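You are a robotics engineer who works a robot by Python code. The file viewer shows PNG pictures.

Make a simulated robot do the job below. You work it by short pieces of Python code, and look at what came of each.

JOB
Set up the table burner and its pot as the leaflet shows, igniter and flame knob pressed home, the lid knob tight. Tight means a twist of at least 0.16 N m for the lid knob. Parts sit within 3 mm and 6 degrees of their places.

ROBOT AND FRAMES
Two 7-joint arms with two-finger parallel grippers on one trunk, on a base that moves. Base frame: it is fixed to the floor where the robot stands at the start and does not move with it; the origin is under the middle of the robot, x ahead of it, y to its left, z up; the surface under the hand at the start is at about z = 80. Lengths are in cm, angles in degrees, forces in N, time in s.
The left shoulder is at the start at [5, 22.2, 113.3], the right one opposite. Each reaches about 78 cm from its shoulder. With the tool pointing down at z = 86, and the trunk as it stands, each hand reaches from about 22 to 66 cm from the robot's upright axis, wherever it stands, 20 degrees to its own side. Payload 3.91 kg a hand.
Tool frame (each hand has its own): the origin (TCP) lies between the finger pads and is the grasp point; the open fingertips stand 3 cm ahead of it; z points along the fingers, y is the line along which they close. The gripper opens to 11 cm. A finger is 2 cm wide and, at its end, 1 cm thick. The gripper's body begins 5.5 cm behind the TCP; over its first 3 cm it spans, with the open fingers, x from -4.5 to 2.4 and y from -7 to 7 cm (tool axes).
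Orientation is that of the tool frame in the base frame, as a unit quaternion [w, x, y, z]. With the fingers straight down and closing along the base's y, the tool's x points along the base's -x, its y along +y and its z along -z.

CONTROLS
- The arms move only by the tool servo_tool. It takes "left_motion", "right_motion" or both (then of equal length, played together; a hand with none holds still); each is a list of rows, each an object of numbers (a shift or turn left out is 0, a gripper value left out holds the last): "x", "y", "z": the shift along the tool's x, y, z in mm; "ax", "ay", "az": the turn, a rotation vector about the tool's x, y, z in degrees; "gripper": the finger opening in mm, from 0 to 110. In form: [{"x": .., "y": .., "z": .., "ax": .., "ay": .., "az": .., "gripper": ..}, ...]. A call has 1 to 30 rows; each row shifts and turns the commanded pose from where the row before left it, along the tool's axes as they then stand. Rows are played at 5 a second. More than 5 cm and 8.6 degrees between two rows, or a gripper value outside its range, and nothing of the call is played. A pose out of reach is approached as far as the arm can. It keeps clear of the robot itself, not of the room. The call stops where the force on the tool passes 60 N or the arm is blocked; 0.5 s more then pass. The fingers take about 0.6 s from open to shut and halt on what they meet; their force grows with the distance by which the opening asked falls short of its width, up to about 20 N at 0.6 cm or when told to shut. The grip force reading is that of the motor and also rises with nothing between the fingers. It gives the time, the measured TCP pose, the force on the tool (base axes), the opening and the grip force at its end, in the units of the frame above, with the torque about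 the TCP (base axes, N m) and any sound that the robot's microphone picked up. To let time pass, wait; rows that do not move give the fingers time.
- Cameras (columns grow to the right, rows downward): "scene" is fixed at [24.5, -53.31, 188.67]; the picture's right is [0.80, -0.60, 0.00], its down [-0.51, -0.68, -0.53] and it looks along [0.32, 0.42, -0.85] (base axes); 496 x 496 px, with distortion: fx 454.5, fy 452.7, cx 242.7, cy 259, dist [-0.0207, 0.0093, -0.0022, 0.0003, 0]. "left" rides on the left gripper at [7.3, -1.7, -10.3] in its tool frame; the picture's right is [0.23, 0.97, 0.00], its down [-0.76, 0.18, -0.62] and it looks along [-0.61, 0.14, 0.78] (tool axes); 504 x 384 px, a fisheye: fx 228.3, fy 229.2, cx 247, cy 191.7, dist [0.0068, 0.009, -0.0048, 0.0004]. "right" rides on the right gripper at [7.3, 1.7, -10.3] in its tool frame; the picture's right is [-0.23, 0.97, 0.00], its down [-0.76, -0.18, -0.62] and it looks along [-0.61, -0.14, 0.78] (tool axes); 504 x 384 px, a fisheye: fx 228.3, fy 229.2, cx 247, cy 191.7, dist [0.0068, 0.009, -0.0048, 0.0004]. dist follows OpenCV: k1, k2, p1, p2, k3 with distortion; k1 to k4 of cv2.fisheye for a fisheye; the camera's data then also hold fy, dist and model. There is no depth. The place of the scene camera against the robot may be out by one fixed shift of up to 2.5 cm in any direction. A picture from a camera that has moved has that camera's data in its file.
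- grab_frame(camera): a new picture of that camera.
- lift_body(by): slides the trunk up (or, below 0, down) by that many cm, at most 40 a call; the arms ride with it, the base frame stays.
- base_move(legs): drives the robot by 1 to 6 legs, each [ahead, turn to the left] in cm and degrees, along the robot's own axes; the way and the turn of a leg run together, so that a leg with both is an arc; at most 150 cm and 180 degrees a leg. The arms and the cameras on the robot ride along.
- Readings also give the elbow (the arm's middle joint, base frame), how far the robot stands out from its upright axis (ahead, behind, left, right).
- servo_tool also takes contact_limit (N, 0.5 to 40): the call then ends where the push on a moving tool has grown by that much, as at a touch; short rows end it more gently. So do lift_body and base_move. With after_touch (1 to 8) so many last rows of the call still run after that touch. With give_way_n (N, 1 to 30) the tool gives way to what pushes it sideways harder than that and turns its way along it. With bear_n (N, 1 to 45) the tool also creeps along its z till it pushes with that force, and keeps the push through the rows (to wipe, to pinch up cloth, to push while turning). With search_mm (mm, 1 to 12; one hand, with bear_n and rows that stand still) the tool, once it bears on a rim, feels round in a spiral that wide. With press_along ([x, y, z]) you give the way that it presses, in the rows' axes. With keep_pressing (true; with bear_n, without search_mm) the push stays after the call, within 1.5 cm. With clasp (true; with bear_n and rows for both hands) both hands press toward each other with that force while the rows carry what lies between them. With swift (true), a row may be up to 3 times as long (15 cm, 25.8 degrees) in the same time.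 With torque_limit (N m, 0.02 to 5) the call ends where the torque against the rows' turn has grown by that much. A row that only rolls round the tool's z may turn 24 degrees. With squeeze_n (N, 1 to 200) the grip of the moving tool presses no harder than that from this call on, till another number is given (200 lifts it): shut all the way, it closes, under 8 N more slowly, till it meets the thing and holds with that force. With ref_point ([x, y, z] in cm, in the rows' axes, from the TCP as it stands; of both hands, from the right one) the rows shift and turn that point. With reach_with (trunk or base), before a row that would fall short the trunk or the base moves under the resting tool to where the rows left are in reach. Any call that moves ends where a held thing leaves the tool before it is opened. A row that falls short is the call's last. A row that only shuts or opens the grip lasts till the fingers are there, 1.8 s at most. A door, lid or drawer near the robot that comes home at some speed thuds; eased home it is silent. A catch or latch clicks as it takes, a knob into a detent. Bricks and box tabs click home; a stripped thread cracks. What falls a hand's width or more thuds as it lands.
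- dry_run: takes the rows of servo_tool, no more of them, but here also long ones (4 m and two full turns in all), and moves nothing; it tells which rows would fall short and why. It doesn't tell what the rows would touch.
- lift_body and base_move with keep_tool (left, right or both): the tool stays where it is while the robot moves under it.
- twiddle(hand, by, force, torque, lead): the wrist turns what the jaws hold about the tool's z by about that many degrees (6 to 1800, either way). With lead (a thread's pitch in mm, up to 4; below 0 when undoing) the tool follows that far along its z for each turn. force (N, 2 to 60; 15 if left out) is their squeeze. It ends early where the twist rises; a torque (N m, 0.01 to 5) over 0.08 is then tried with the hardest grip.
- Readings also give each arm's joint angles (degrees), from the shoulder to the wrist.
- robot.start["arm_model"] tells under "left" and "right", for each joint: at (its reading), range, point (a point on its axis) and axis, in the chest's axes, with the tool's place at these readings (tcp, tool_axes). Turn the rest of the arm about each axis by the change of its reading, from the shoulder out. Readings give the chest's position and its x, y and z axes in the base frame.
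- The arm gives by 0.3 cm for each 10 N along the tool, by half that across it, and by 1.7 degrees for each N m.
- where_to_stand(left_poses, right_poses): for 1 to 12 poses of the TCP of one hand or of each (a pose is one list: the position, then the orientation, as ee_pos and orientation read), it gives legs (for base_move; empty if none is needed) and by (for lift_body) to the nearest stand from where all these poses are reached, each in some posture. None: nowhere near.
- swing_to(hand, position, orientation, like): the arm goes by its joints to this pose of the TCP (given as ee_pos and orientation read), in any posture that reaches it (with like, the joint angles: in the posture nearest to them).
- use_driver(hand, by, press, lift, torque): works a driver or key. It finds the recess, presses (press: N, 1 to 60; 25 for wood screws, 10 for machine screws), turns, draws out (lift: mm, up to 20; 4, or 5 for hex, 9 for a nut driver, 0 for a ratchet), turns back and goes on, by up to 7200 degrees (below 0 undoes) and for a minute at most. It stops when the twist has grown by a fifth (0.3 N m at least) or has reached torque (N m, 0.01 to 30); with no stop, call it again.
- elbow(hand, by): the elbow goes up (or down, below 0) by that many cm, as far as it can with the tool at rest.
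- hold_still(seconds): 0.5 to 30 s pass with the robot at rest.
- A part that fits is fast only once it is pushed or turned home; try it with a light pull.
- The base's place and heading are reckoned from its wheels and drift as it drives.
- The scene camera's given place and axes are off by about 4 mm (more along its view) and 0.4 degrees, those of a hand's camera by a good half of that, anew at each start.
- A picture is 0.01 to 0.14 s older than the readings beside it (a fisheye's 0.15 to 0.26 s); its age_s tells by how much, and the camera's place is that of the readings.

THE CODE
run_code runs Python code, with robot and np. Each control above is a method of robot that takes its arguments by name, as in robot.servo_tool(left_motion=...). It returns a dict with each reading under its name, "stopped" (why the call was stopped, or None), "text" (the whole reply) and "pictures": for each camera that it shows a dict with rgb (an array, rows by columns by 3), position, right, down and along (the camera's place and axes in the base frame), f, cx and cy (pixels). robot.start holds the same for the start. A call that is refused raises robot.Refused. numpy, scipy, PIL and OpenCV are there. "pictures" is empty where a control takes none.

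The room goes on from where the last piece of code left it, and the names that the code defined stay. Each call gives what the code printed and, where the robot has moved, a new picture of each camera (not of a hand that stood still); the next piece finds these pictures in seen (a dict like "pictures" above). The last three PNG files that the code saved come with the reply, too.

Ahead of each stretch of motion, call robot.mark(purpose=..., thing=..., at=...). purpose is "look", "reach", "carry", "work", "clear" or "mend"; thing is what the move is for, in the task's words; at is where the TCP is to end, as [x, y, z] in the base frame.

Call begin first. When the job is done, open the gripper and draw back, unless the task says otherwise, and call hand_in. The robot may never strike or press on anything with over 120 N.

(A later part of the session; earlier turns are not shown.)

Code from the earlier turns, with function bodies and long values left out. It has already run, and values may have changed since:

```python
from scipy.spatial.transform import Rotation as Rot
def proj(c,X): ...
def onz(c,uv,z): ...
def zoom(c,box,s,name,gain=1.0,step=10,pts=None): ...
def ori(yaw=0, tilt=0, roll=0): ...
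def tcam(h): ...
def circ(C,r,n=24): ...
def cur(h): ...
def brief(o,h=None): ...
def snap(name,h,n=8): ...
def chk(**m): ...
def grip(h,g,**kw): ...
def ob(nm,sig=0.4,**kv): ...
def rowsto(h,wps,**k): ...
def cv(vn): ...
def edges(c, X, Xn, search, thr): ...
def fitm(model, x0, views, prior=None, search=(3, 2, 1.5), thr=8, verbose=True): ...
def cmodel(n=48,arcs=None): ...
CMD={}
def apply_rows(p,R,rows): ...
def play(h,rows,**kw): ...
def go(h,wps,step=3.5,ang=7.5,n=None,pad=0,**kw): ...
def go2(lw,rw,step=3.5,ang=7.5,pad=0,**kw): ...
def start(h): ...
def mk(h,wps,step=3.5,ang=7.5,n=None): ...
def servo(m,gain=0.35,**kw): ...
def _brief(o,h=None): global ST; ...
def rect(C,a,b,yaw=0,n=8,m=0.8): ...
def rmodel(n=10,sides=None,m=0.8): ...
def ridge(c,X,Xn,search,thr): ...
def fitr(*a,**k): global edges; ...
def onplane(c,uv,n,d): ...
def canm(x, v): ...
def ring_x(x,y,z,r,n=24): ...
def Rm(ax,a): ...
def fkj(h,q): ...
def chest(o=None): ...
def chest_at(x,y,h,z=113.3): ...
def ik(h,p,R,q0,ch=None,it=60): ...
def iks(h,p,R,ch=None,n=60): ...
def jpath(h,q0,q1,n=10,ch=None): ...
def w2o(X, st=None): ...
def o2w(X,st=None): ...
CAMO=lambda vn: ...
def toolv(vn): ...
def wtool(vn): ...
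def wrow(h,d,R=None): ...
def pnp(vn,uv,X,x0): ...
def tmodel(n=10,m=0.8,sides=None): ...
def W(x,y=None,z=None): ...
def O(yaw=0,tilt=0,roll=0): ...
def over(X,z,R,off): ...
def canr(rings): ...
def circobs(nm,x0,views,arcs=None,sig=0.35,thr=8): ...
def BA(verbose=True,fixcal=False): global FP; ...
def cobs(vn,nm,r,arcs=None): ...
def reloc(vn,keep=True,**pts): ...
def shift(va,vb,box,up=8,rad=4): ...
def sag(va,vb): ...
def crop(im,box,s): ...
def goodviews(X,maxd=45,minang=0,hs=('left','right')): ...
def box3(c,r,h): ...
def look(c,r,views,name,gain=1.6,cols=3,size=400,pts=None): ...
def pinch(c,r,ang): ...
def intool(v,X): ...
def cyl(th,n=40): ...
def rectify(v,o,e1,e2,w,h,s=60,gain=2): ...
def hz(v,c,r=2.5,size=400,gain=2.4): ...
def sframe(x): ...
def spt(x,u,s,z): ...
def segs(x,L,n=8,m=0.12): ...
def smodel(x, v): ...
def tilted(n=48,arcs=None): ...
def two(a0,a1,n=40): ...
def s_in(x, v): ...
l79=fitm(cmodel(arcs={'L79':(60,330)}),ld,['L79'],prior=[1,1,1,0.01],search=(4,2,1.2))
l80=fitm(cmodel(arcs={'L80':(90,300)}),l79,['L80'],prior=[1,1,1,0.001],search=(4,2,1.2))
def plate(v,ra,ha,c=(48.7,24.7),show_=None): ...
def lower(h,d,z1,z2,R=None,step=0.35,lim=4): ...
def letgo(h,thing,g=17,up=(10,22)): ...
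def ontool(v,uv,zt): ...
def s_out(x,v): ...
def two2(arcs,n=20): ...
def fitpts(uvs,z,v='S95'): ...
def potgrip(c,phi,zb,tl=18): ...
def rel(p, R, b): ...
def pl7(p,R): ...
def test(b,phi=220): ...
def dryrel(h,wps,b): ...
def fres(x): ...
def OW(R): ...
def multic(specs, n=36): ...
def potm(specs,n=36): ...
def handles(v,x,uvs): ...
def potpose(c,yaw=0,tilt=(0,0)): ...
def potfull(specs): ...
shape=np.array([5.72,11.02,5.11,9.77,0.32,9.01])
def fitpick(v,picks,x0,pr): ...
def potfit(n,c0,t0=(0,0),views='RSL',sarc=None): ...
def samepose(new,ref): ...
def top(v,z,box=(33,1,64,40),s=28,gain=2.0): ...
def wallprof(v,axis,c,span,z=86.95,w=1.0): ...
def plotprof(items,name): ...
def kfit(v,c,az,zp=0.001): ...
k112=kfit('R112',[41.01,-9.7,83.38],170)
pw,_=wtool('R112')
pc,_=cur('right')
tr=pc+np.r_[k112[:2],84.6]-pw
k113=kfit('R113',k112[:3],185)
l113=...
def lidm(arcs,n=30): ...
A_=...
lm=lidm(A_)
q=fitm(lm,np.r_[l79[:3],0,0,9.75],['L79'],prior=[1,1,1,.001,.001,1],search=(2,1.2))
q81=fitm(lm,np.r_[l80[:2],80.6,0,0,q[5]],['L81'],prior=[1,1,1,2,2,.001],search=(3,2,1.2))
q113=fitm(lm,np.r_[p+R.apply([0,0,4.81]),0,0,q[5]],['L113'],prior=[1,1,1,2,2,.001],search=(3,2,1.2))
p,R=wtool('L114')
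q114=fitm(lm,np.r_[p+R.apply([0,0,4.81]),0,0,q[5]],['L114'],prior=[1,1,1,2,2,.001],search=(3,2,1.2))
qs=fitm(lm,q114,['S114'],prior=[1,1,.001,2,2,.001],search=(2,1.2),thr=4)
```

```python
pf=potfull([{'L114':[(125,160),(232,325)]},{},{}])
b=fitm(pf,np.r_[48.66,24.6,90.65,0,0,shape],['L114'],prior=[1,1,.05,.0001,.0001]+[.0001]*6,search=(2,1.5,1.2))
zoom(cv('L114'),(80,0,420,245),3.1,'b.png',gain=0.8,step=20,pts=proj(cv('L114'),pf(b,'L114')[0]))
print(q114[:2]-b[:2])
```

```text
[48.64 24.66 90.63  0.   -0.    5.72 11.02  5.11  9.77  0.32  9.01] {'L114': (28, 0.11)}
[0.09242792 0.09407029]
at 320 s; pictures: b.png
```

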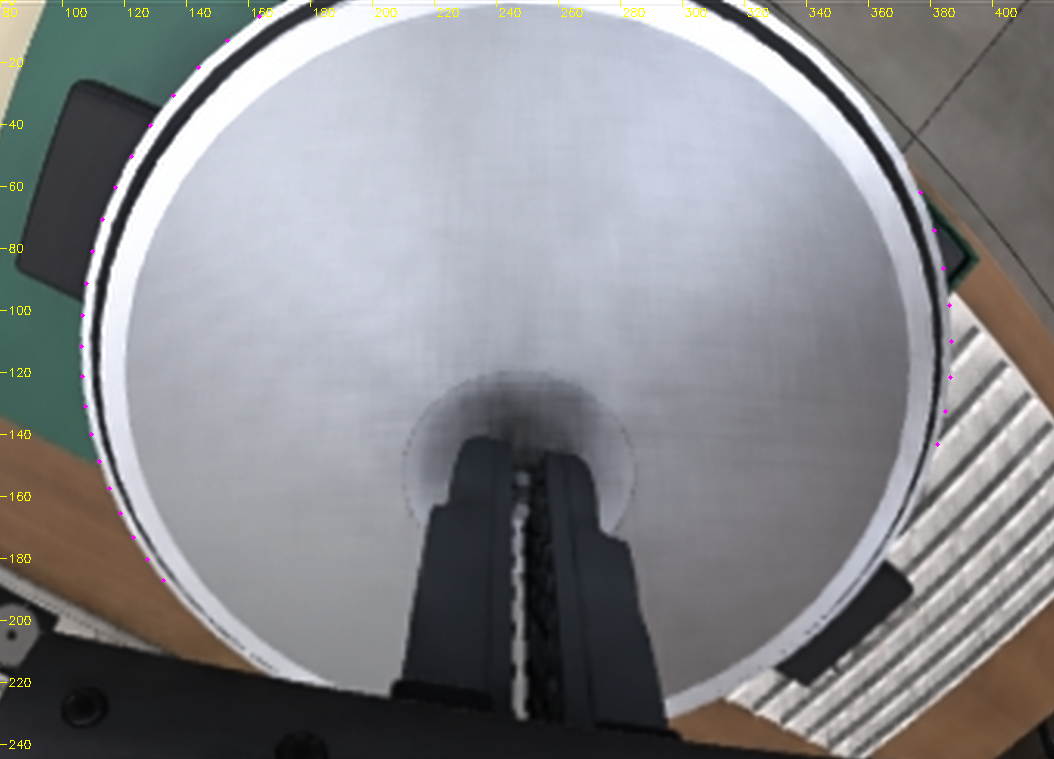

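```python
o=play('left',[wrow('left',[-0.10,-0.02,-0.05]),wrow('left',[0,0,-0.1])]+[dict(x=0.0)]*2)
print([l for l in o['text'].split('\n') if 'mean' in l])
for v,h in (('L115','left'),('S115','scene')): snap(v,h)
A_['L115']=A_['L113']; p,R=wtool('L115'); print(p)
q115=fitm(lm,np.r_[p+R.apply([0,0,4.81]),0,0,q[5]],['L115'],prior=[1,1,1,2,2,.001],search=(3,2,1.2))
pf=potfull([{'L115':[(125,160),(232,325)]},{},{}])
b=fitm(pf,np.r_[48.64,24.66,90.65,0,0,shape],['L115'],prior=[1,1,.05,.0001,.0001]+[.0001]*6,search=(2,1.5,1.2)); print(q115[:2]-b[:2])
tc_=tcam('left')
for P_,yw in (((40,48,103),-5),((40,48,103),5),((42,48,103),-10),((40,48,105),0)):
    Rr=ori(yw); X=Rr.inv().apply(np.array([[48.6,24.6,98.5],[48.6,24.6,102]])-P_); print(P_,yw,proj(tc_,X).round())
```

```text
t=320.5
 left p=[48.0, 24.44, 101.45] F=[0.3, 0.4, 2.2] M=[-0.01, 0.02, 0.01] gap=0.53 gf=20.2 q=[93.1, 47.0, -79.4, 111.2, 96.4, -101.1, 76.4]
  cam left [ 47.99  24.42 101.44] [ 0.005  0.003 -1.   ] 20.1
   err vs cmd [-0.   -0.06  0.24] [ 0.04 -0.04 -0.04]
['left_mean force: [-0.27, 0.47, 1.64]', 'right_mean force: [0.47, 0.82, -0.17]']
[ 48.63317732  24.67925745 101.43731893]
[48.61 24.69 96.61 -0.14 -0.07  9.69] {'L115': (102, 0.1)}
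[48.66 24.61 90.7  -0.   -0.    5.72 11.02  5.11  9.77  0.32  9.01] {'L115': (28, 0.1)}
[-0.04623881  0.07488144]
(40, 48, 103) -5 [[ 38. 200.]
 [ 21. 221.]]
(40, 48, 103) 5 [[ 19. 169.]
 [ -1. 189.]]
(42, 48, 103) -10 [[ 41. 200.]
 [ 25. 222.]]
(40, 48, 105) 0 [[ 38. 175.]
 [ 20. 193.]]
at 321 s; pictures: scene
```

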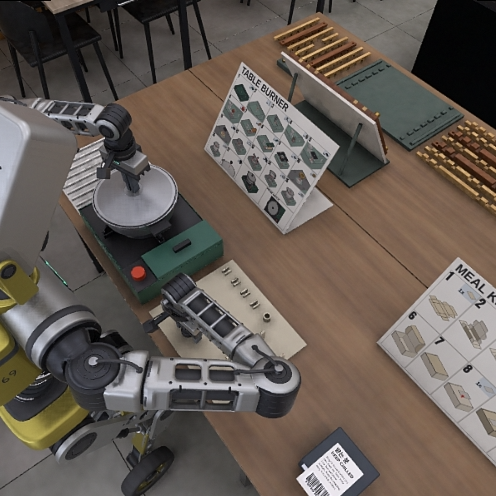

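```python
CMD['left']=cur('left'); CMD['right']=cur('right'); pl,Rl=start('left')
robot.mark(purpose='clear',thing='lid (left hand); right hand grips the lid knob',at=W(40,48,105).tolist())
lr=[dict(z=-0.5,gripper=16),dict(x=0.0),dict(z=-10),dict(z=-22),dict(x=0.0)]
rr=[dict(x=0.8,y=1.5,gripper=44),dict(gripper=38),dict(gripper=0),dict(x=0.0),dict(x=0.0)]
o=servo(dict(left_motion=lr,right_motion=rr))
for v,h in (('R116','right'),('L116','left')): snap(v,h)
k116=kfit('R116',k113[:3],185); print(intool('R116',k116))
robot.mark(purpose='carry',thing='lid knob',at=W(48.6,24.65,103).tolist())
pr_=start('right')[0]
lw=[(W(47,29,106),O(17)),(W(40,48,105),O(0))]
rw=[(pr_+[0.1,0,4],O(11)),(W(43.5,-4,98),O(18)),(W(47,12,105.5),O(40)),(W(48.5,23.5,106.2),O(52)),(W(48.6,24.65,105),O(53))]
rr=mk('right',rw,3.2); lr=mk('left',lw,3.0); print(len(rr),len(lr))
rr+=[{'x':0.0}]; lr+=[{'x':0.0}]*(len(rr)-len(lr))
o=servo(dict(left_motion=lr,right_motion=rr))
for v,h in (('R117','right'),('L117','left'),('S117','scene')): snap(v,h)
print(wtool('R117')[0])
zoom(cv('R117'),(195,85,295,195),9,'a.png',gain=1.5,step=5)
zoom(cv('L117'),(0,140,80,220),12,'b.png',gain=1.2,step=5)
```

```text
t=322.2
 left p=[47.9, 24.41, 104.51] F=[-0.6, 0.2, 0.5] M=[0.01, 0.02, -0.06] gap=1.6 gf=0.0 q=[96.2, 46.0, -77.1, 109.5, 99.8, -104.8, 76.6]
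 right p=[40.43, -10.03, 84.57] F=[0.1, 0.1, 0.1] M=[-0.02, 0.0, 0.04] gap=3.47 gf=19.7 q=[79.4, 48.7, -102.7, 135.7, -109.8, 80.9, -93.1]
  cam left [ 47.91  24.46 104.68] [ 0.003  0.003 -1.   ] 20.2
  cam right [ 40.47 -10.03  84.54] [-0. -0. -1.] 11.1
   err vs cmd [-0.06  0.05 -0.01] [0.   0.06 0.06]
   err vs cmd [-0.01 -0.09  0.06] [-0.15 -0.11 -0.13]
[41.19 -9.72 83.38  1.37 82.98  1.77 81.83  1.77 82.98  1.77] {'R116': (79, 0.4)}
[-0.20208802 -0.00786239  1.15909703]
17 9
t=326.1
 left p=[39.2, 47.78, 104.89] F=[0.8, 0.0, -0.9] M=[0.04, 0.03, -0.03] gap=1.6 gf=0.1 q=[94.8, 84.1, -74.2, 107.1, 97.3, -109.7, 16.3]
 right p=[47.87, 24.26, 104.97] F=[0.2, -0.2, -0.4] M=[0.01, 0.03, 0.0] gap=3.47 gf=20.2 q=[103.0, -22.4, -83.5, 51.1, -81.7, 98.6, -149.7]
  cam left [ 39.24  47.65 104.84] [-0.007 -0.008 -1.   ] 0.7
  cam right [ 48.06  24.39 104.94] [ 0.002 -0.001 -1.   ] 53.1
   err vs cmd [-0.03 -0.06 -0.16] [-0.48  0.38  0.5 ]
   err vs cmd [ 0.11 -0.   -0.06] [-0.08 -0.12 -0.08]
[ 48.71025809  24.64720381 104.93548961]
at 326 s; pictures: scene, right, left, a.png, b.png
```

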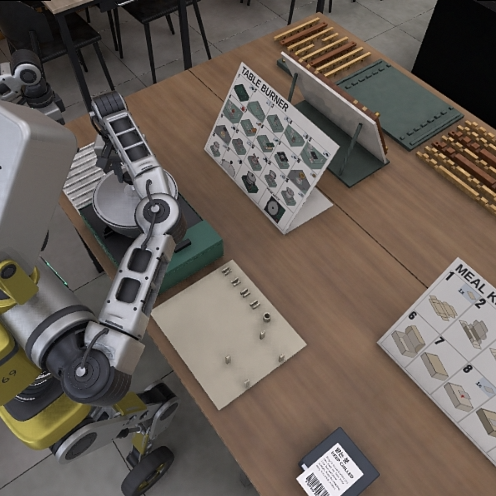

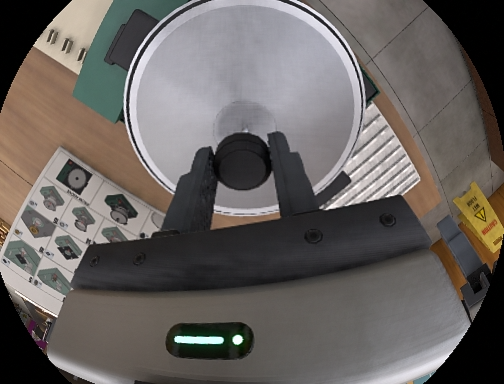

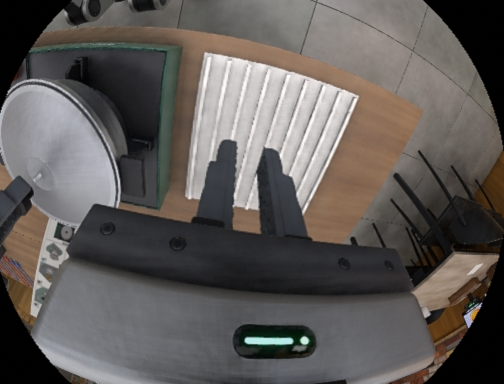

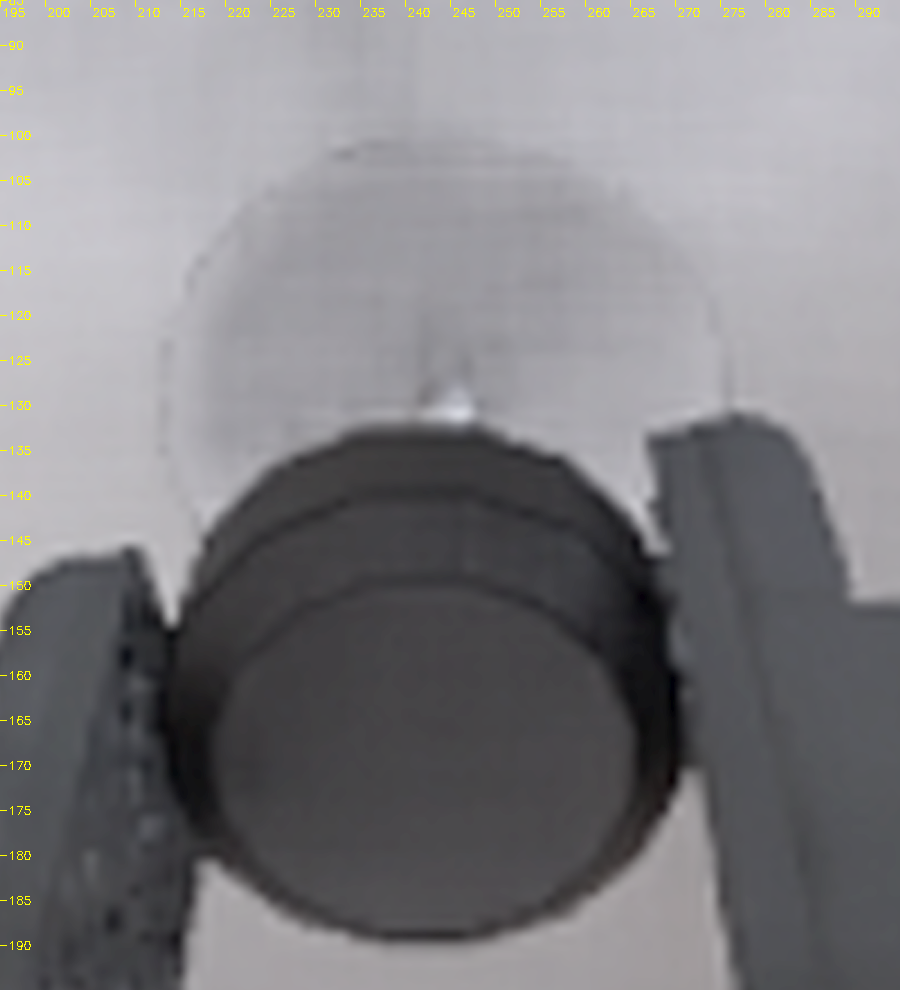

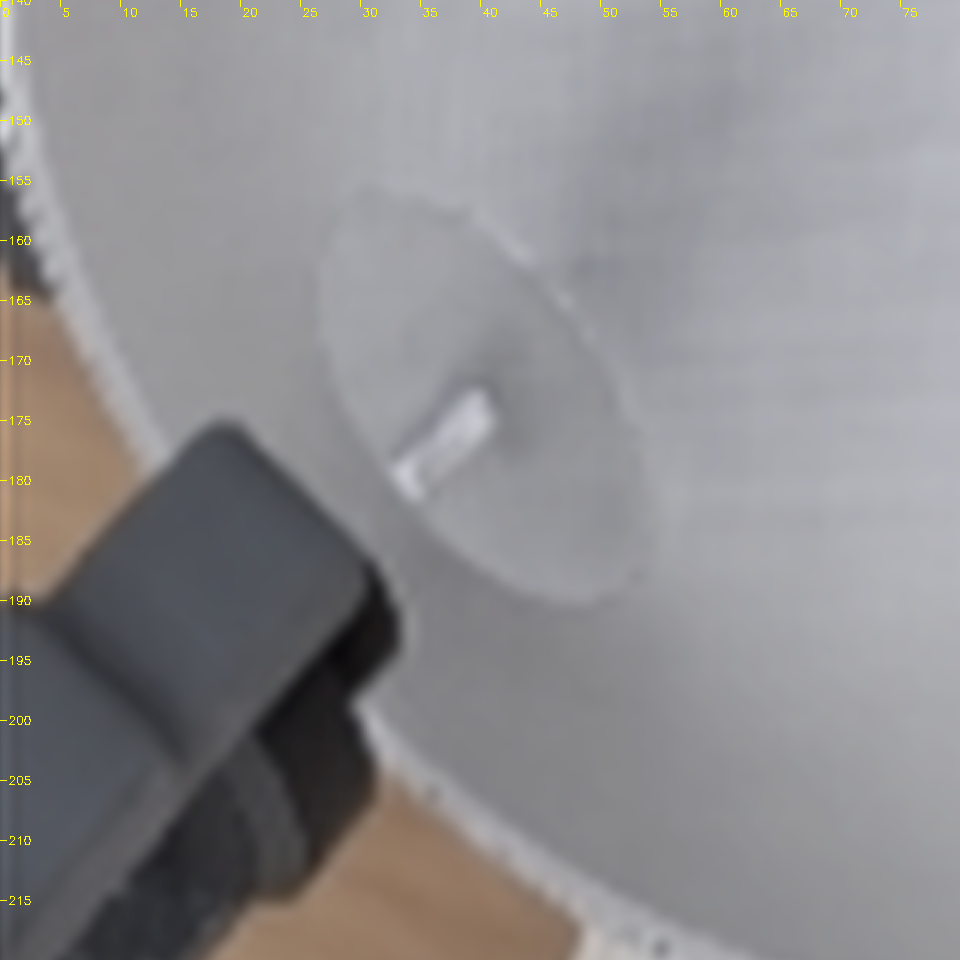

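```python
def kfit2(v,az):
    p,R=wtool(v); c=p+R.apply([-0.15,0,1.15])
    def m(x,vv):
        mm=multic([{vv:(0,350)},{vv:(az-60,az+60)},{vv:(az-55,az+55)},{vv:(az+105,az+125)},{vv:(az-125,az-105)}],n=20)
        z=x[2]; return mm([x[0],x[1],z,x[3],z-0.4,x[4],z-1.55,x[4],z-0.4,x[4],z-0.4,x[4]],vv)
    x=fitm(m,[c[0],c[1],c[2],1.37,1.75],[v],prior=[1,1,0.001,.1,.1],search=(3,2,1.2),thr=2); print('  in tool',intool(v,x).round(2)); return x,m(x,v)[0]
k117,pts=kfit2('R117',220)
A_['R117']=([(100,200),(260,345)],[(60,200),(255,380)])
q117=fitm(lm,np.r_[48.6,24.65,96.55,0,0,9.69],['R117'],prior=[1,1,1,.001,.001,.001],search=(3,2,1.2))
f117=fitm(cmodel(arcs={'R117':(140,310)}),np.r_[q117[:2],q117[2]+1.55,2.45],['R117'],prior=[1,1,.001,.001],search=(3,2,1.2),thr=2)
print(onz(cv('R117'),(244.6,130.5),q117[2]+1.55))
p,R=wtool('R117'); print('knob bottom',(p+R.apply([intool('R117',k117)[0],intool('R117',k117)[1],4.25])).round(2))
zoom(cv('R117'),(195,85,295,195),9,'a.png',gain=1.5,step=5,pts=proj(cv('R117'),np.vstack([pts,cmodel()(f117,'')[0]])))
zoom(cv('R117'),(100,0,390,230),3.6,'b.png',gain=1,step=20,pts=proj(cv('R117'),lm(q117,'R117')[0]))
```

```text
[ 48.83  24.79 103.79   1.37   1.74] {'R117': (99, 0.16)}
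  in tool [-0.18 -0.    1.15]
[48.65 24.77 96.6  -0.   -0.    9.69] {'R117': (102, 0.14)}
[48.67 24.71 98.15  2.45] {'R117': (47, 0.31)}
[48.65787569 24.8098791  98.15078572]
knob bottom [ 48.83  24.79 100.69]
at 326 s; pictures: a.png, b.png
```

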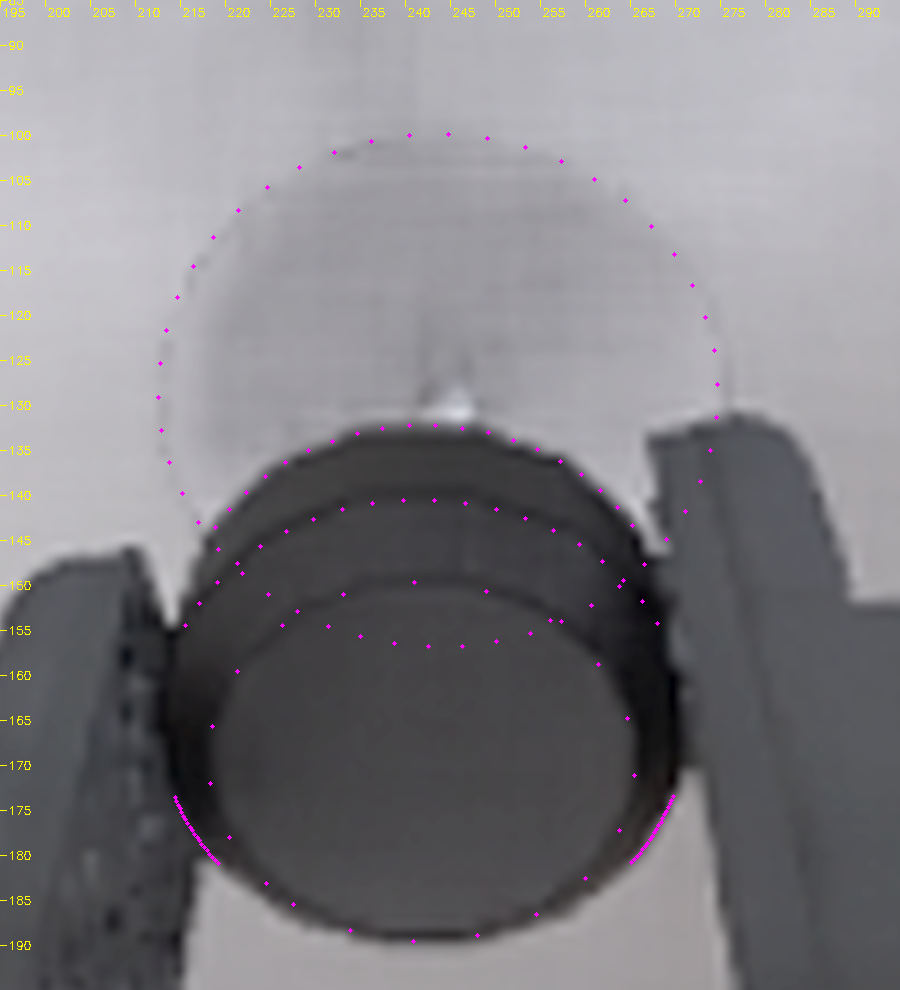

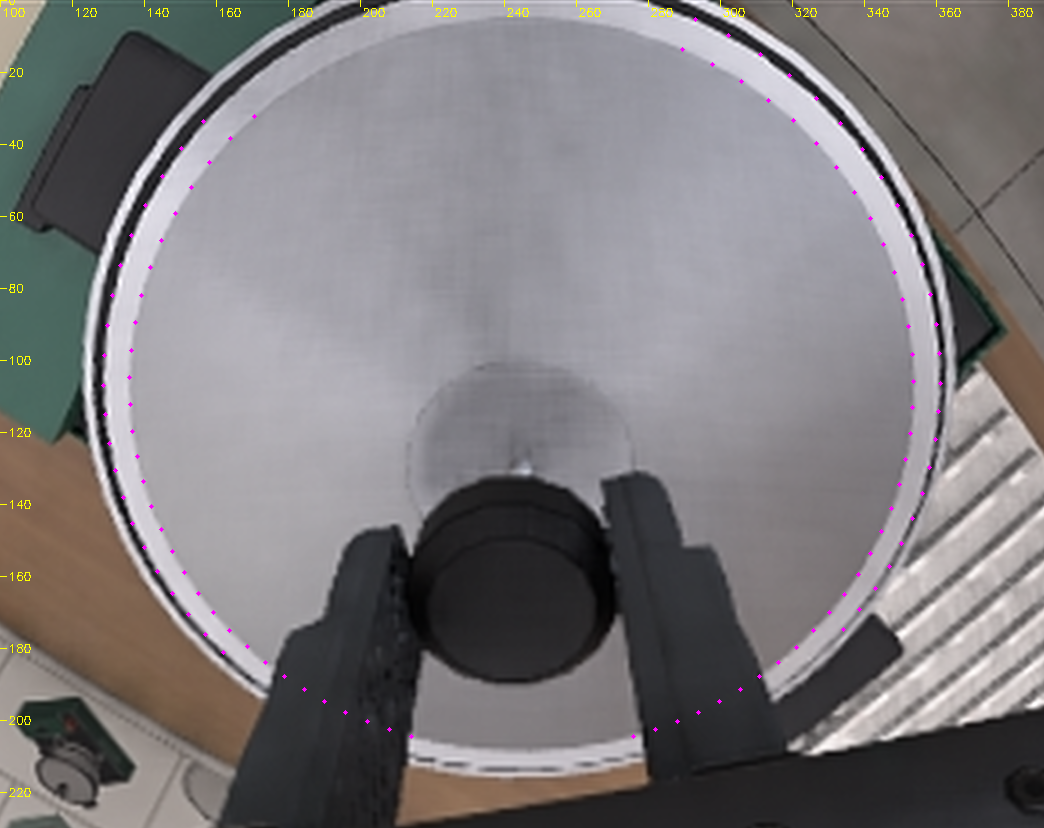

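```python
o=lower('right',(-0.17,-0.03),104.3,102.3,step=0.2,lim=4)
def kcheck(n,az):
    for v,h in (('R'+n,'right'),('L'+n,'left'),('S'+n,'scene')): snap(v,h)
    v='R'+n; k,pts=kfit2(v,az)
    A_[v]=([(az-120,az-45),(az+45,az+120)],[(az-140,az-35),(az+35,az+140)])
    qq=fitm(lm,np.r_[48.62,24.68,96.58,0,0,9.69],[v],prior=[1,1,1,.001,.001,.001],search=(3,2,1.2))
    p,R=wtool(v); kt=intool(v,k); kb_=p+R.apply([kt[0],kt[1],4.25]); print('TCP',p.round(2),'knob bottom - flat centre',(kb_-qq[:3]-[0,0,1.55]).round(2))
    return kt,qq
kt,qq=kcheck('118',220)
zoom(cv('L118'),(0,140,80,220),12,'b.png',gain=1.8,step=5)
```

```text
t=329.6
 right p=[47.77, 24.21, 102.72] F=[-1.0, -0.3, 0.2] M=[0.02, 0.0, 0.0] gap=3.47 gf=19.5 q=[100.5, -21.8, -85.1, 53.3, -82.7, 96.6, -148.5]
 | stopped in row 14 (right hand): the force on the tool changed by as much as was asked; the commanded pose now lies on the row's line, as far along as the tool got
  cam right [ 47.81  24.52 102.65] [ 0.     0.001 -1.   ] 53.2
[ 48.57  24.92 101.49   1.36   1.74] {'R118': (98, 0.18)}
  in tool [-0.18 -0.    1.15]
[48.57 24.72 96.74  0.    0.    9.69] {'R118': (57, 0.33)}
TCP [ 48.46  24.78 102.64] knob bottom - flat centre [-0.    0.21  0.1 ]
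at 330 s; pictures: scene, right, b.png
```

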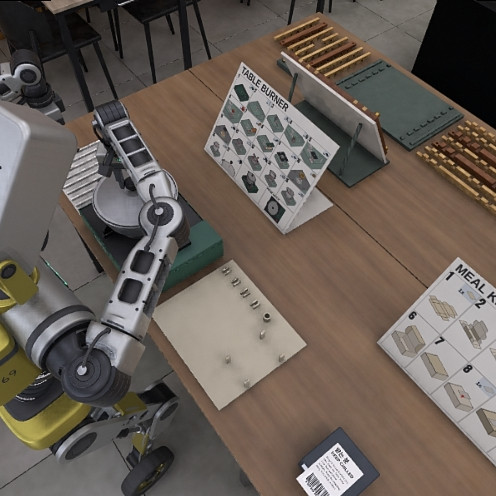

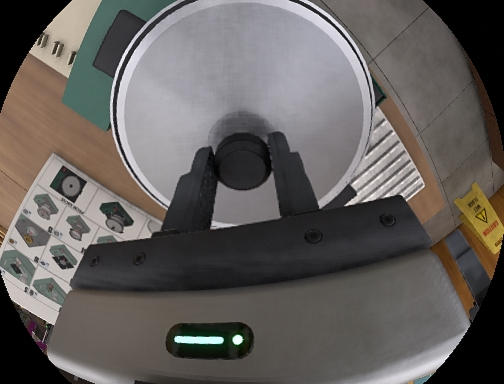

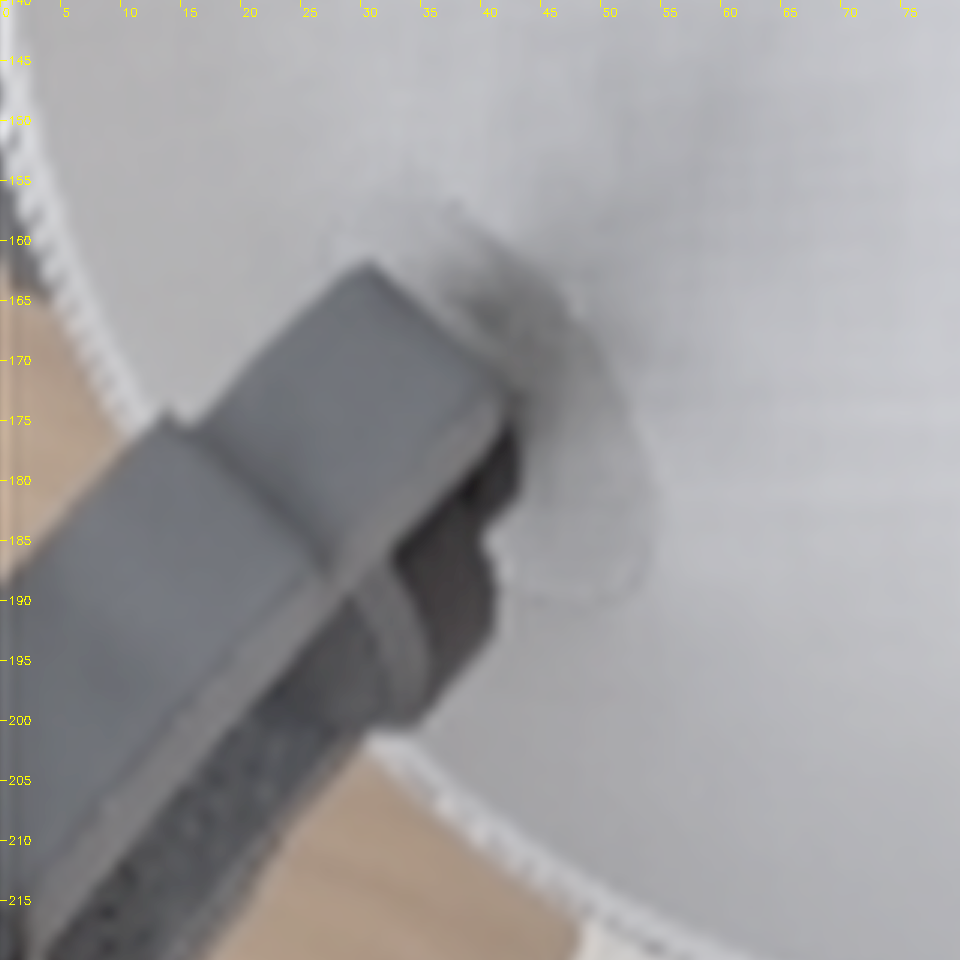

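```python
qq=fitm(lm,np.r_[48.55,24.9,96.58,0,0,9.69],['R118'],prior=[1,1,1,.001,.001,.001],search=(4,3,2,1.2))
p,R=wtool('R118'); print((p+R.apply([-0.18,0,4.25])-qq[:3]-[0,0,1.55]).round(2))
zoom(cv('R118'),(100,0,390,230),3.6,'b.png',gain=1,step=20,pts=proj(cv('R118'),lm(qq,'R118')[0]))
rows=[dict(az=15.0)]*20
print(robot.dry_run(right_motion=rows)['text'])
```

```text
[48.56 24.91 96.53 -0.   -0.    9.69] {'R118': (82, 0.13)}
[0.01 0.01 0.32]
every row is in reach
at 330 s; pictures: scene, b.png
```

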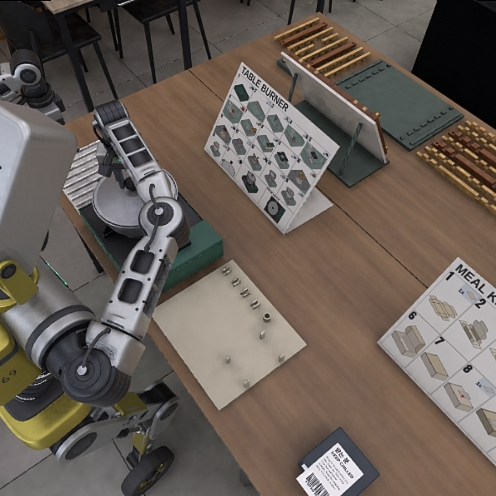

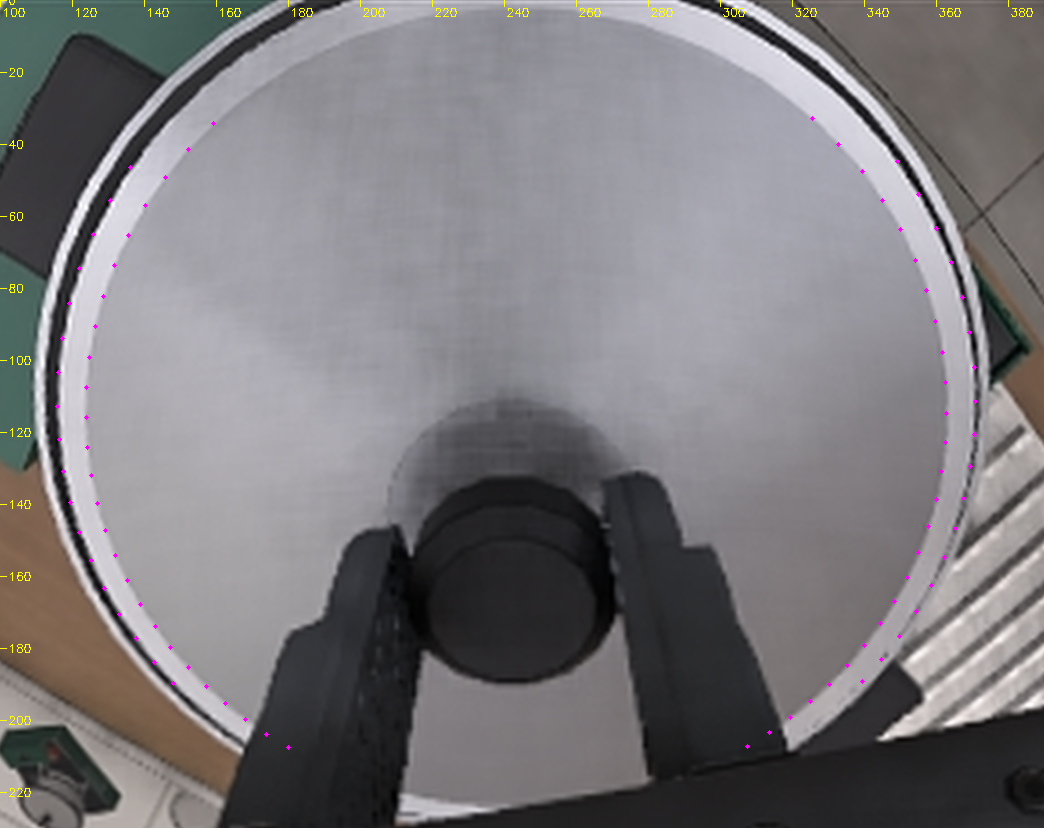

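```python
p,R=cur('right')
robot.mark(purpose='work',thing='lid knob',at=[float(p[0]),float(p[1]),float(p[2]-0.3)])
o=robot.servo_tool(right_motion=[dict(az=8.0)]*30,ref_point=[-0.18,0,0],bear_n=6,torque_limit=0.1)
CMD.pop('right',None); brief(o,'right'); print(o['text'][-700:])
yaw=lambda v:float(np.degrees(np.arctan2(-wtool(v)[1].apply([0,1,0])[0],wtool(v)[1].apply([0,1,0])[1])))
snap('R119','right'); az=yaw('R119')+167
kt,qq=kcheck('119',az)
zoom(cv('L119'),(0,140,80,220),12,'b.png',gain=1.8,step=5)
```

```text
t=336.1
 right p=[48.08, 24.56, 102.72] F=[-2.6, -1.9, 6.1] M=[-0.02, 0.02, 0.03] gap=3.47 gf=19.5 q=[106.4, -22.3, -94.6, 51.7, -71.3, 91.1, 89.1]
  cam right [ 48.14  24.57 102.62] [-0.001 -0.002 -1.   ] 173.2
8, 84.1, -74.2, 107.1, 97.3, -109.7, 16.3]
left_elbow: [12.71, 53.15, 113.94]
right_ee_pos: [48.08, 24.56, 102.72]
right_orientation: [0.001, 0.998, -0.06, -0.001]
right_contact_force: [-2.6, -1.9, 6.1]
right_moment: [-0.02, 0.02, 0.03]
right_finger_gap: 3.47
right_gripper_force: 19.5
right_joint angles: [106.4, -22.3, -94.6, 51.7, -71.3, 91.1, 89.1]
right_elbow: [42.45, -3.84, 120.49]
right joints allow a turn about the tool's z of: [80.0, -260.0]
trunk travel left (down, up): [-37.3, 10.9]
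robot x, y, heading: [10.57, 0.79, 8.8]
stands out: [49.9, 29.3, 57.5, 29.3]
chest position: [10.68, 0.55, 113.21]
chest axes: [[0.9885, 0.151, 0.0007], [-0.151, 0.9885, 0.0002], [-0.0007, -0.0003, 1.0]]
[ 48.59  24.85 101.47   1.4    1.74] {'R119': (100, 0.16)}
  in tool [-0.19  0.01  1.15]
[48.61 24.83 96.57  0.   -0.    9.69] {'R119': (74, 0.13)}
TCP [ 48.79  24.83 102.62] knob bottom - flat centre [-0.03  0.02  0.24]
at 336 s; pictures: scene, right, b.png
```

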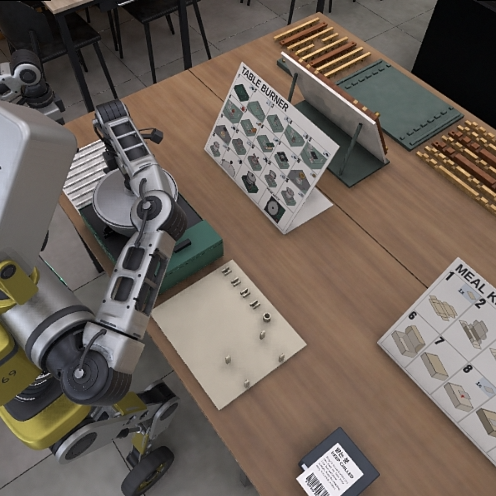

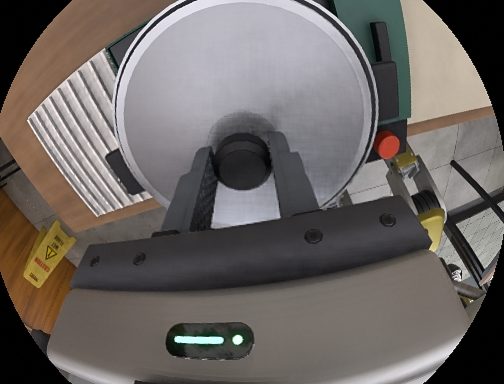

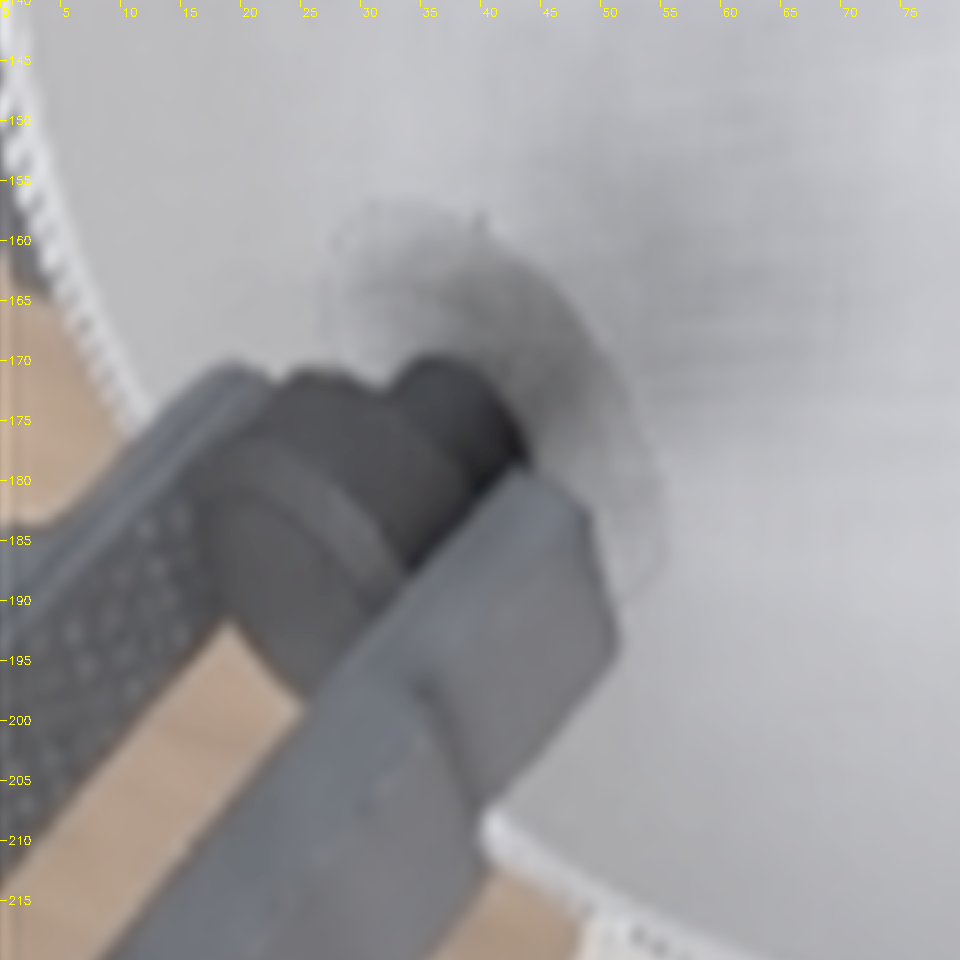

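```python
o=robot.servo_tool(right_motion=[dict(az=8.0)]*8,ref_point=[-0.18,0,0],bear_n=5,torque_limit=0.1)
CMD.pop('right',None); brief(o,'right')
if o['stopped'] is None:
    rows=[dict(gripper=45),dict(x=-1.8,z=-0.5)]+[dict(az=-22.5)]*13+[dict(x=0.0)]
    o=play('right',rows)
snap('R120','right'); az=yaw('R120')+167
kt,qq=kcheck('120',az)
zoom(cv('L120'),(0,140,80,220),12,'b.png',gain=1.8,step=5)
zoom(cv('R120'),(195,85,295,195),9,'a.png',gain=1.5,step=5)
```

```text
t=338.1
 right p=[47.91, 24.36, 102.59] F=[-2.0, 1.3, 4.5] M=[-0.02, 0.04, 0.02] gap=3.47 gf=20.0 q=[109.2, -22.0, -98.7, 53.0, -66.1, 88.2, 152.7]
  cam right [ 48.08  24.46 102.7 ] [-0.     0.004 -1.   ] 109.3
t=342.4
 right p=[48.0, 24.47, 102.39] F=[0.5, 0.3, -0.2] M=[0.0, 0.01, 0.06] gap=4.48 gf=0.1 q=[100.3, -22.0, -85.6, 52.7, -82.8, 96.2, -137.7]
  cam right [ 48.12  24.54 102.39] [ 0.002 -0.001 -1.   ] 41.8
   err vs cmd [ 0.1  -0.09 -0.36] [-0.27 -0.11  0.08]
[ 48.86  24.92 101.24   1.37   1.78] {'R120': (98, 0.17)}
  in tool [-0.15  0.03  1.15]
[48.72 24.83 96.61 -0.   -0.    9.69] {'R120': (78, 0.12)}
TCP [ 48.76  24.8  102.39] knob bottom - flat centre [ 0.14  0.08 -0.02]
at 342 s; pictures: scene, right, b.png, a.png
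```

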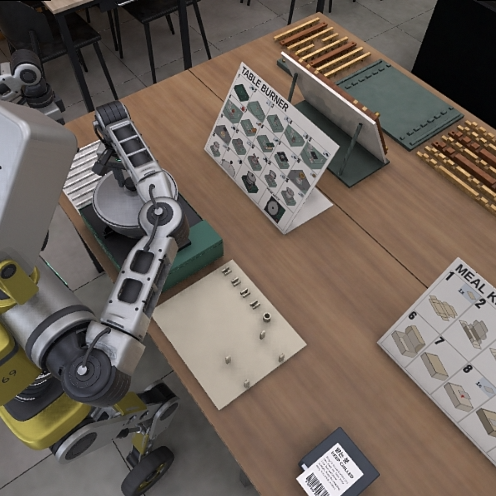

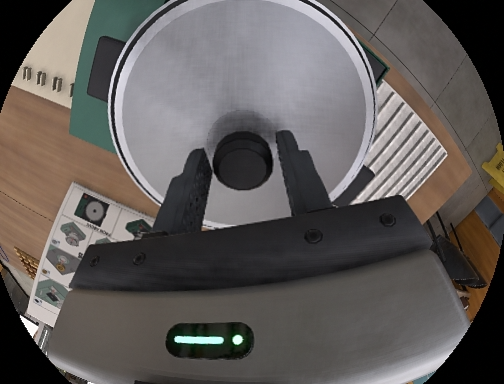

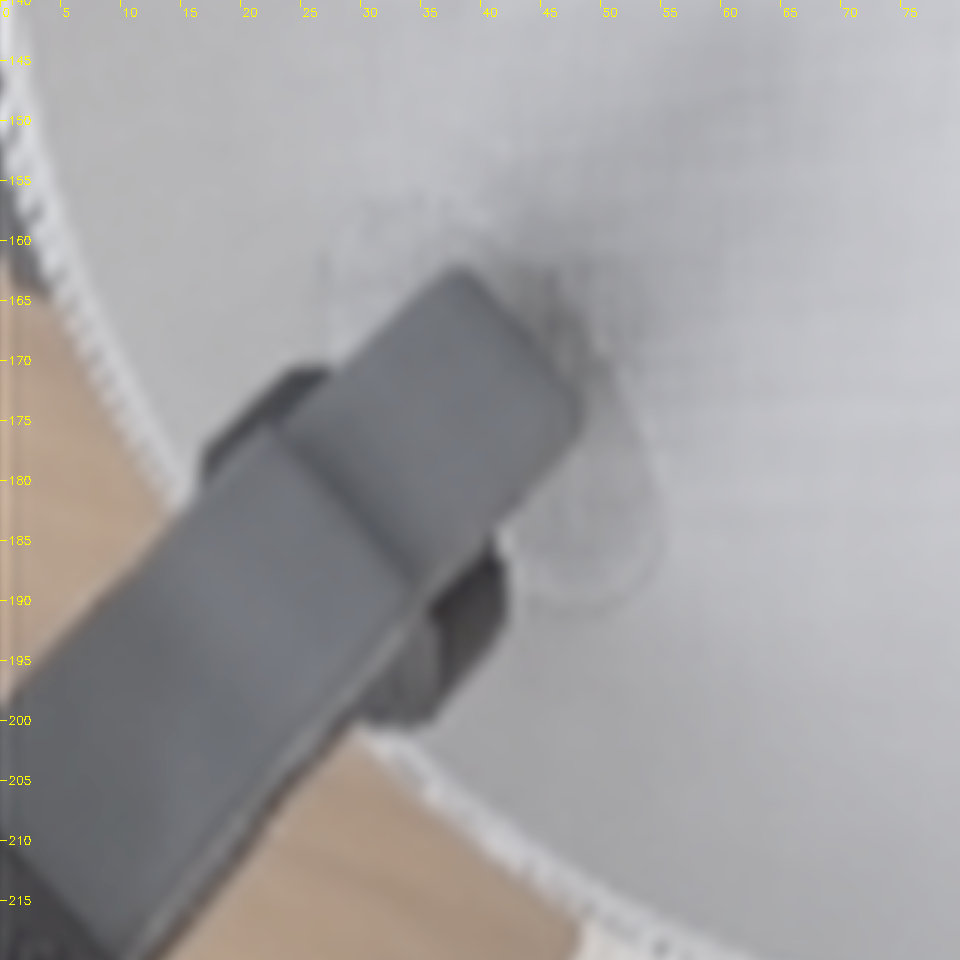

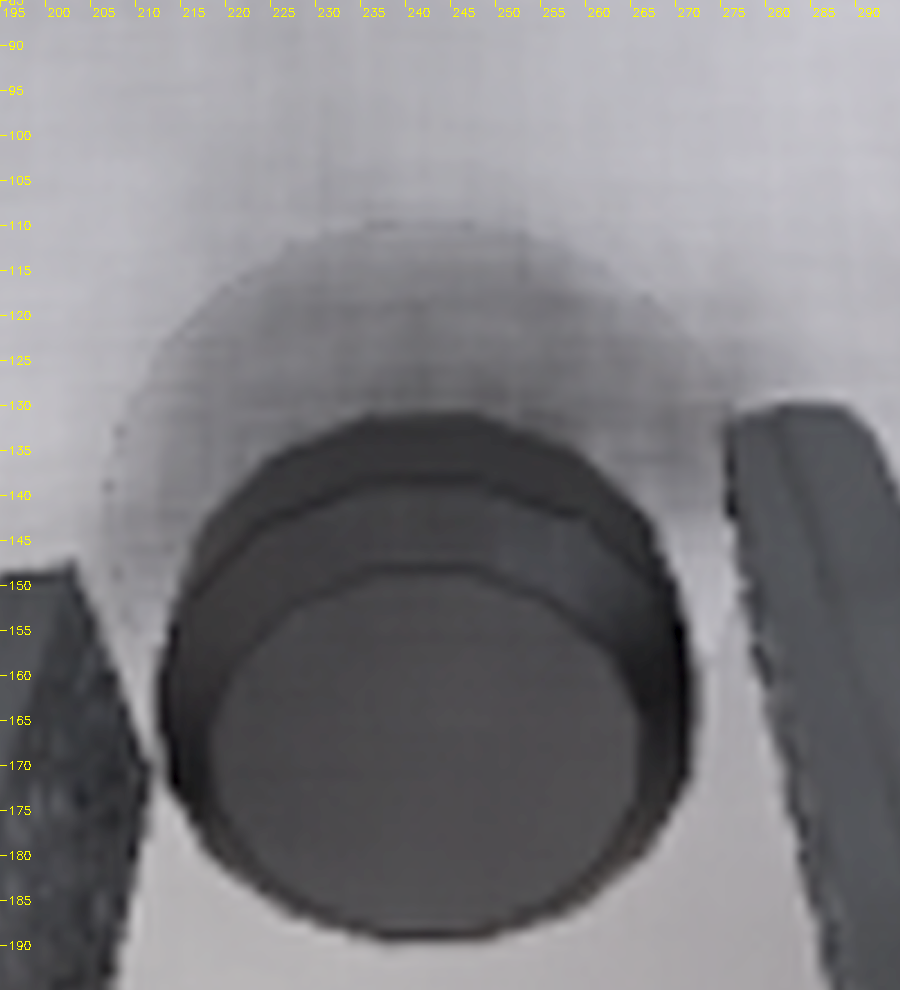

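```python
o=robot.servo_tool(right_motion=[dict(gripper=0)]); CMD.pop('right',None); brief(o,'right')
o=robot.servo_tool(right_motion=[dict(az=9.8)]*30,bear_n=6,torque_limit=0.1)
brief(o,'right'); print(o['text'][:300] if o['stopped'] else '')
def kcheck2(n):
    for v,h in (('R'+n,'right'),('L'+n,'left'),('S'+n,'scene')): snap(v,h)
    v='R'+n; az=yaw(v)+167; p,R=wtool(v)
    A_[v]=([(az-120,az-45),(az+45,az+120)],[(az-140,az-35),(az+35,az+140)])
    qq=fitm(lm,np.r_[p[:2],96.58,0,0,9.69],[v],prior=[1,1,1,.001,.001,.001],search=(4,3,2,1.2))
    print('lid centre in tool',intool(v,qq).round(2))
    c=p+R.apply([0,0,0.95])
    def m(x,vv):
        mm=multic([{vv:(0,350)},{vv:(az-60,az+60)},{vv:(az-55,az+55)},{vv:(az+105,az+125)},{vv:(az-125,az-105)}],n=20)
        z=x[2]; return mm([x[0],x[1],z,1.375,z-0.4,1.745,z-1.55,1.745,z-0.4,1.745,z-0.4,1.745],vv)
    x=fitm(m,c,[v],prior=[1,1,1],search=(3,2,1.2),thr=2); print('knob top - lid rim centre',(x-qq[:3]).round(2))
    return qq
qq=kcheck2('121')
zoom(cv('L121'),(0,140,80,220),12,'b.png',gain=1.8,step=5)
```

```text
t=342.9
 right p=[47.98, 24.48, 102.39] F=[-0.5, -0.3, 0.2] M=[0.02, 0.01, -0.01] gap=3.47 gf=19.5 q=[100.3, -22.0, -85.6, 52.7, -82.7, 96.2, -137.7]
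  cam right [ 48.09  24.55 102.39] [ 0.001 -0.    -1.   ] 41.9
t=349.4
 right p=[47.95, 24.52, 102.4] F=[0.6, 0.9, 5.7] M=[-0.08, 0.05, 0.05] gap=3.47 gf=20.1 q=[108.6, -22.4, -98.6, 52.5, -66.8, 88.2, 154.5]
  cam right [ 48.05  24.69 102.33] [ 0.     0.002 -1.   ] 107.5

[48.7  24.93 96.62 -0.   -0.    9.69] {'R121': (83, 0.15)}
lid centre in tool [0.03 0.01 5.72]
[ 48.69  24.99 101.39] {'R121': (99, 0.17)}
knob top - lid rim centre [-0.01  0.06  4.77]
at 349 s; pictures: scene, right, b.png
```

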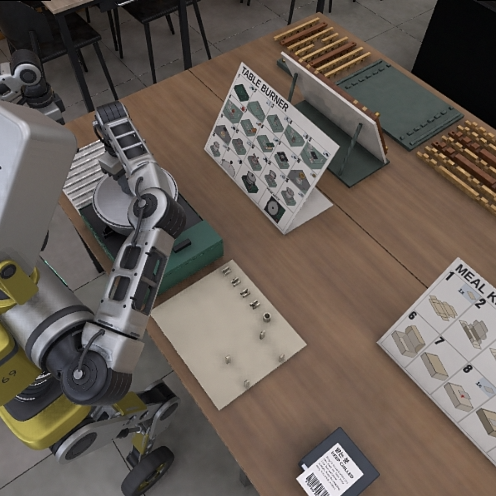

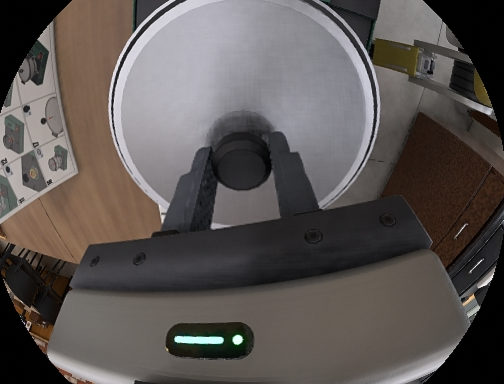

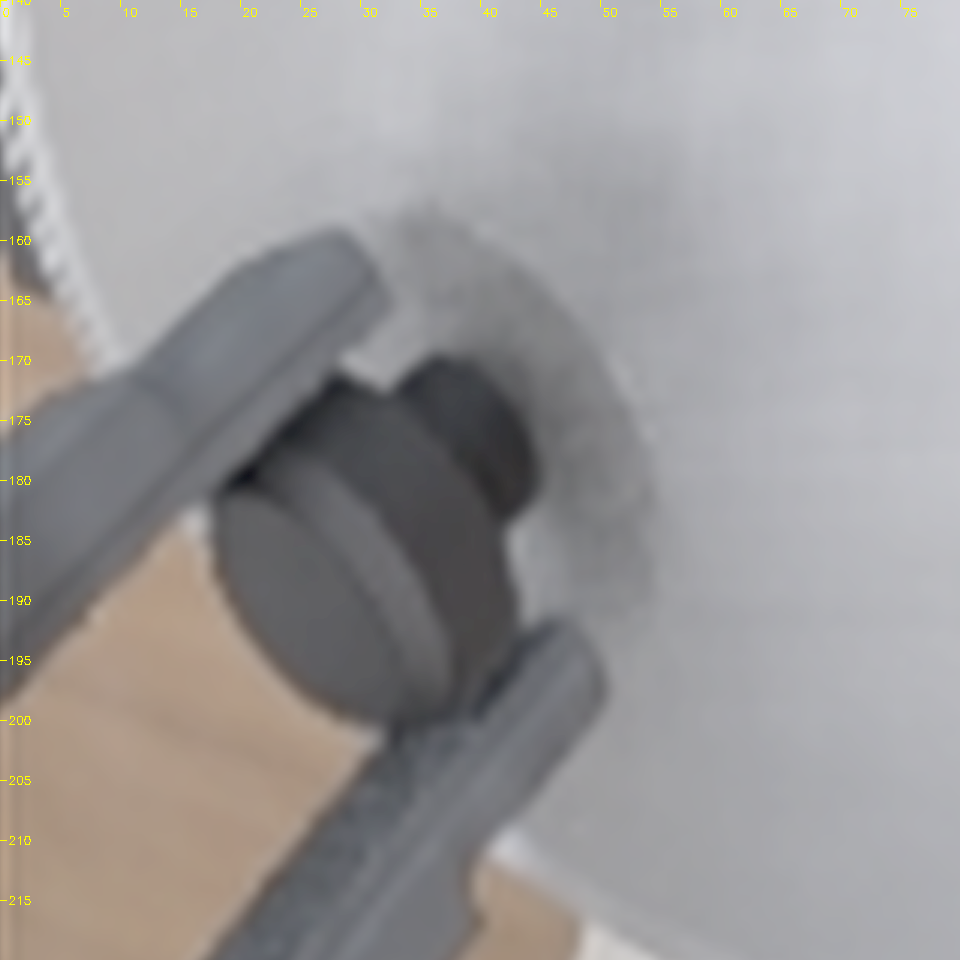

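```python
CMD.pop('right',None)
o=robot.servo_tool(right_motion=[dict(gripper=45),dict(z=-1.5)]+[dict(az=-22.5)]*13+[dict(x=0.0)]); brief(o,'right')
qq=kcheck2('122')
```

```text
t=353.0
 right p=[48.07, 24.52, 102.27] F=[-0.3, 0.4, -0.2] M=[0.01, 0.0, 0.01] gap=4.46 gf=0.1 q=[100.1, -22.1, -85.7, 52.6, -82.9, 96.1, -136.2]
  cam right [ 47.98  24.59 102.25] [ 0.001 -0.001 -1.   ] 40.4
[48.63 24.9  96.64 -0.   -0.    9.69] {'R122': (79, 0.12)}
lid centre in tool [-0.03  0.04  5.61]
[ 48.67  24.92 101.41] {'R122': (99, 0.18)}
knob top - lid rim centre [0.04 0.02 4.77]
at 353 s; pictures: scene, right
```

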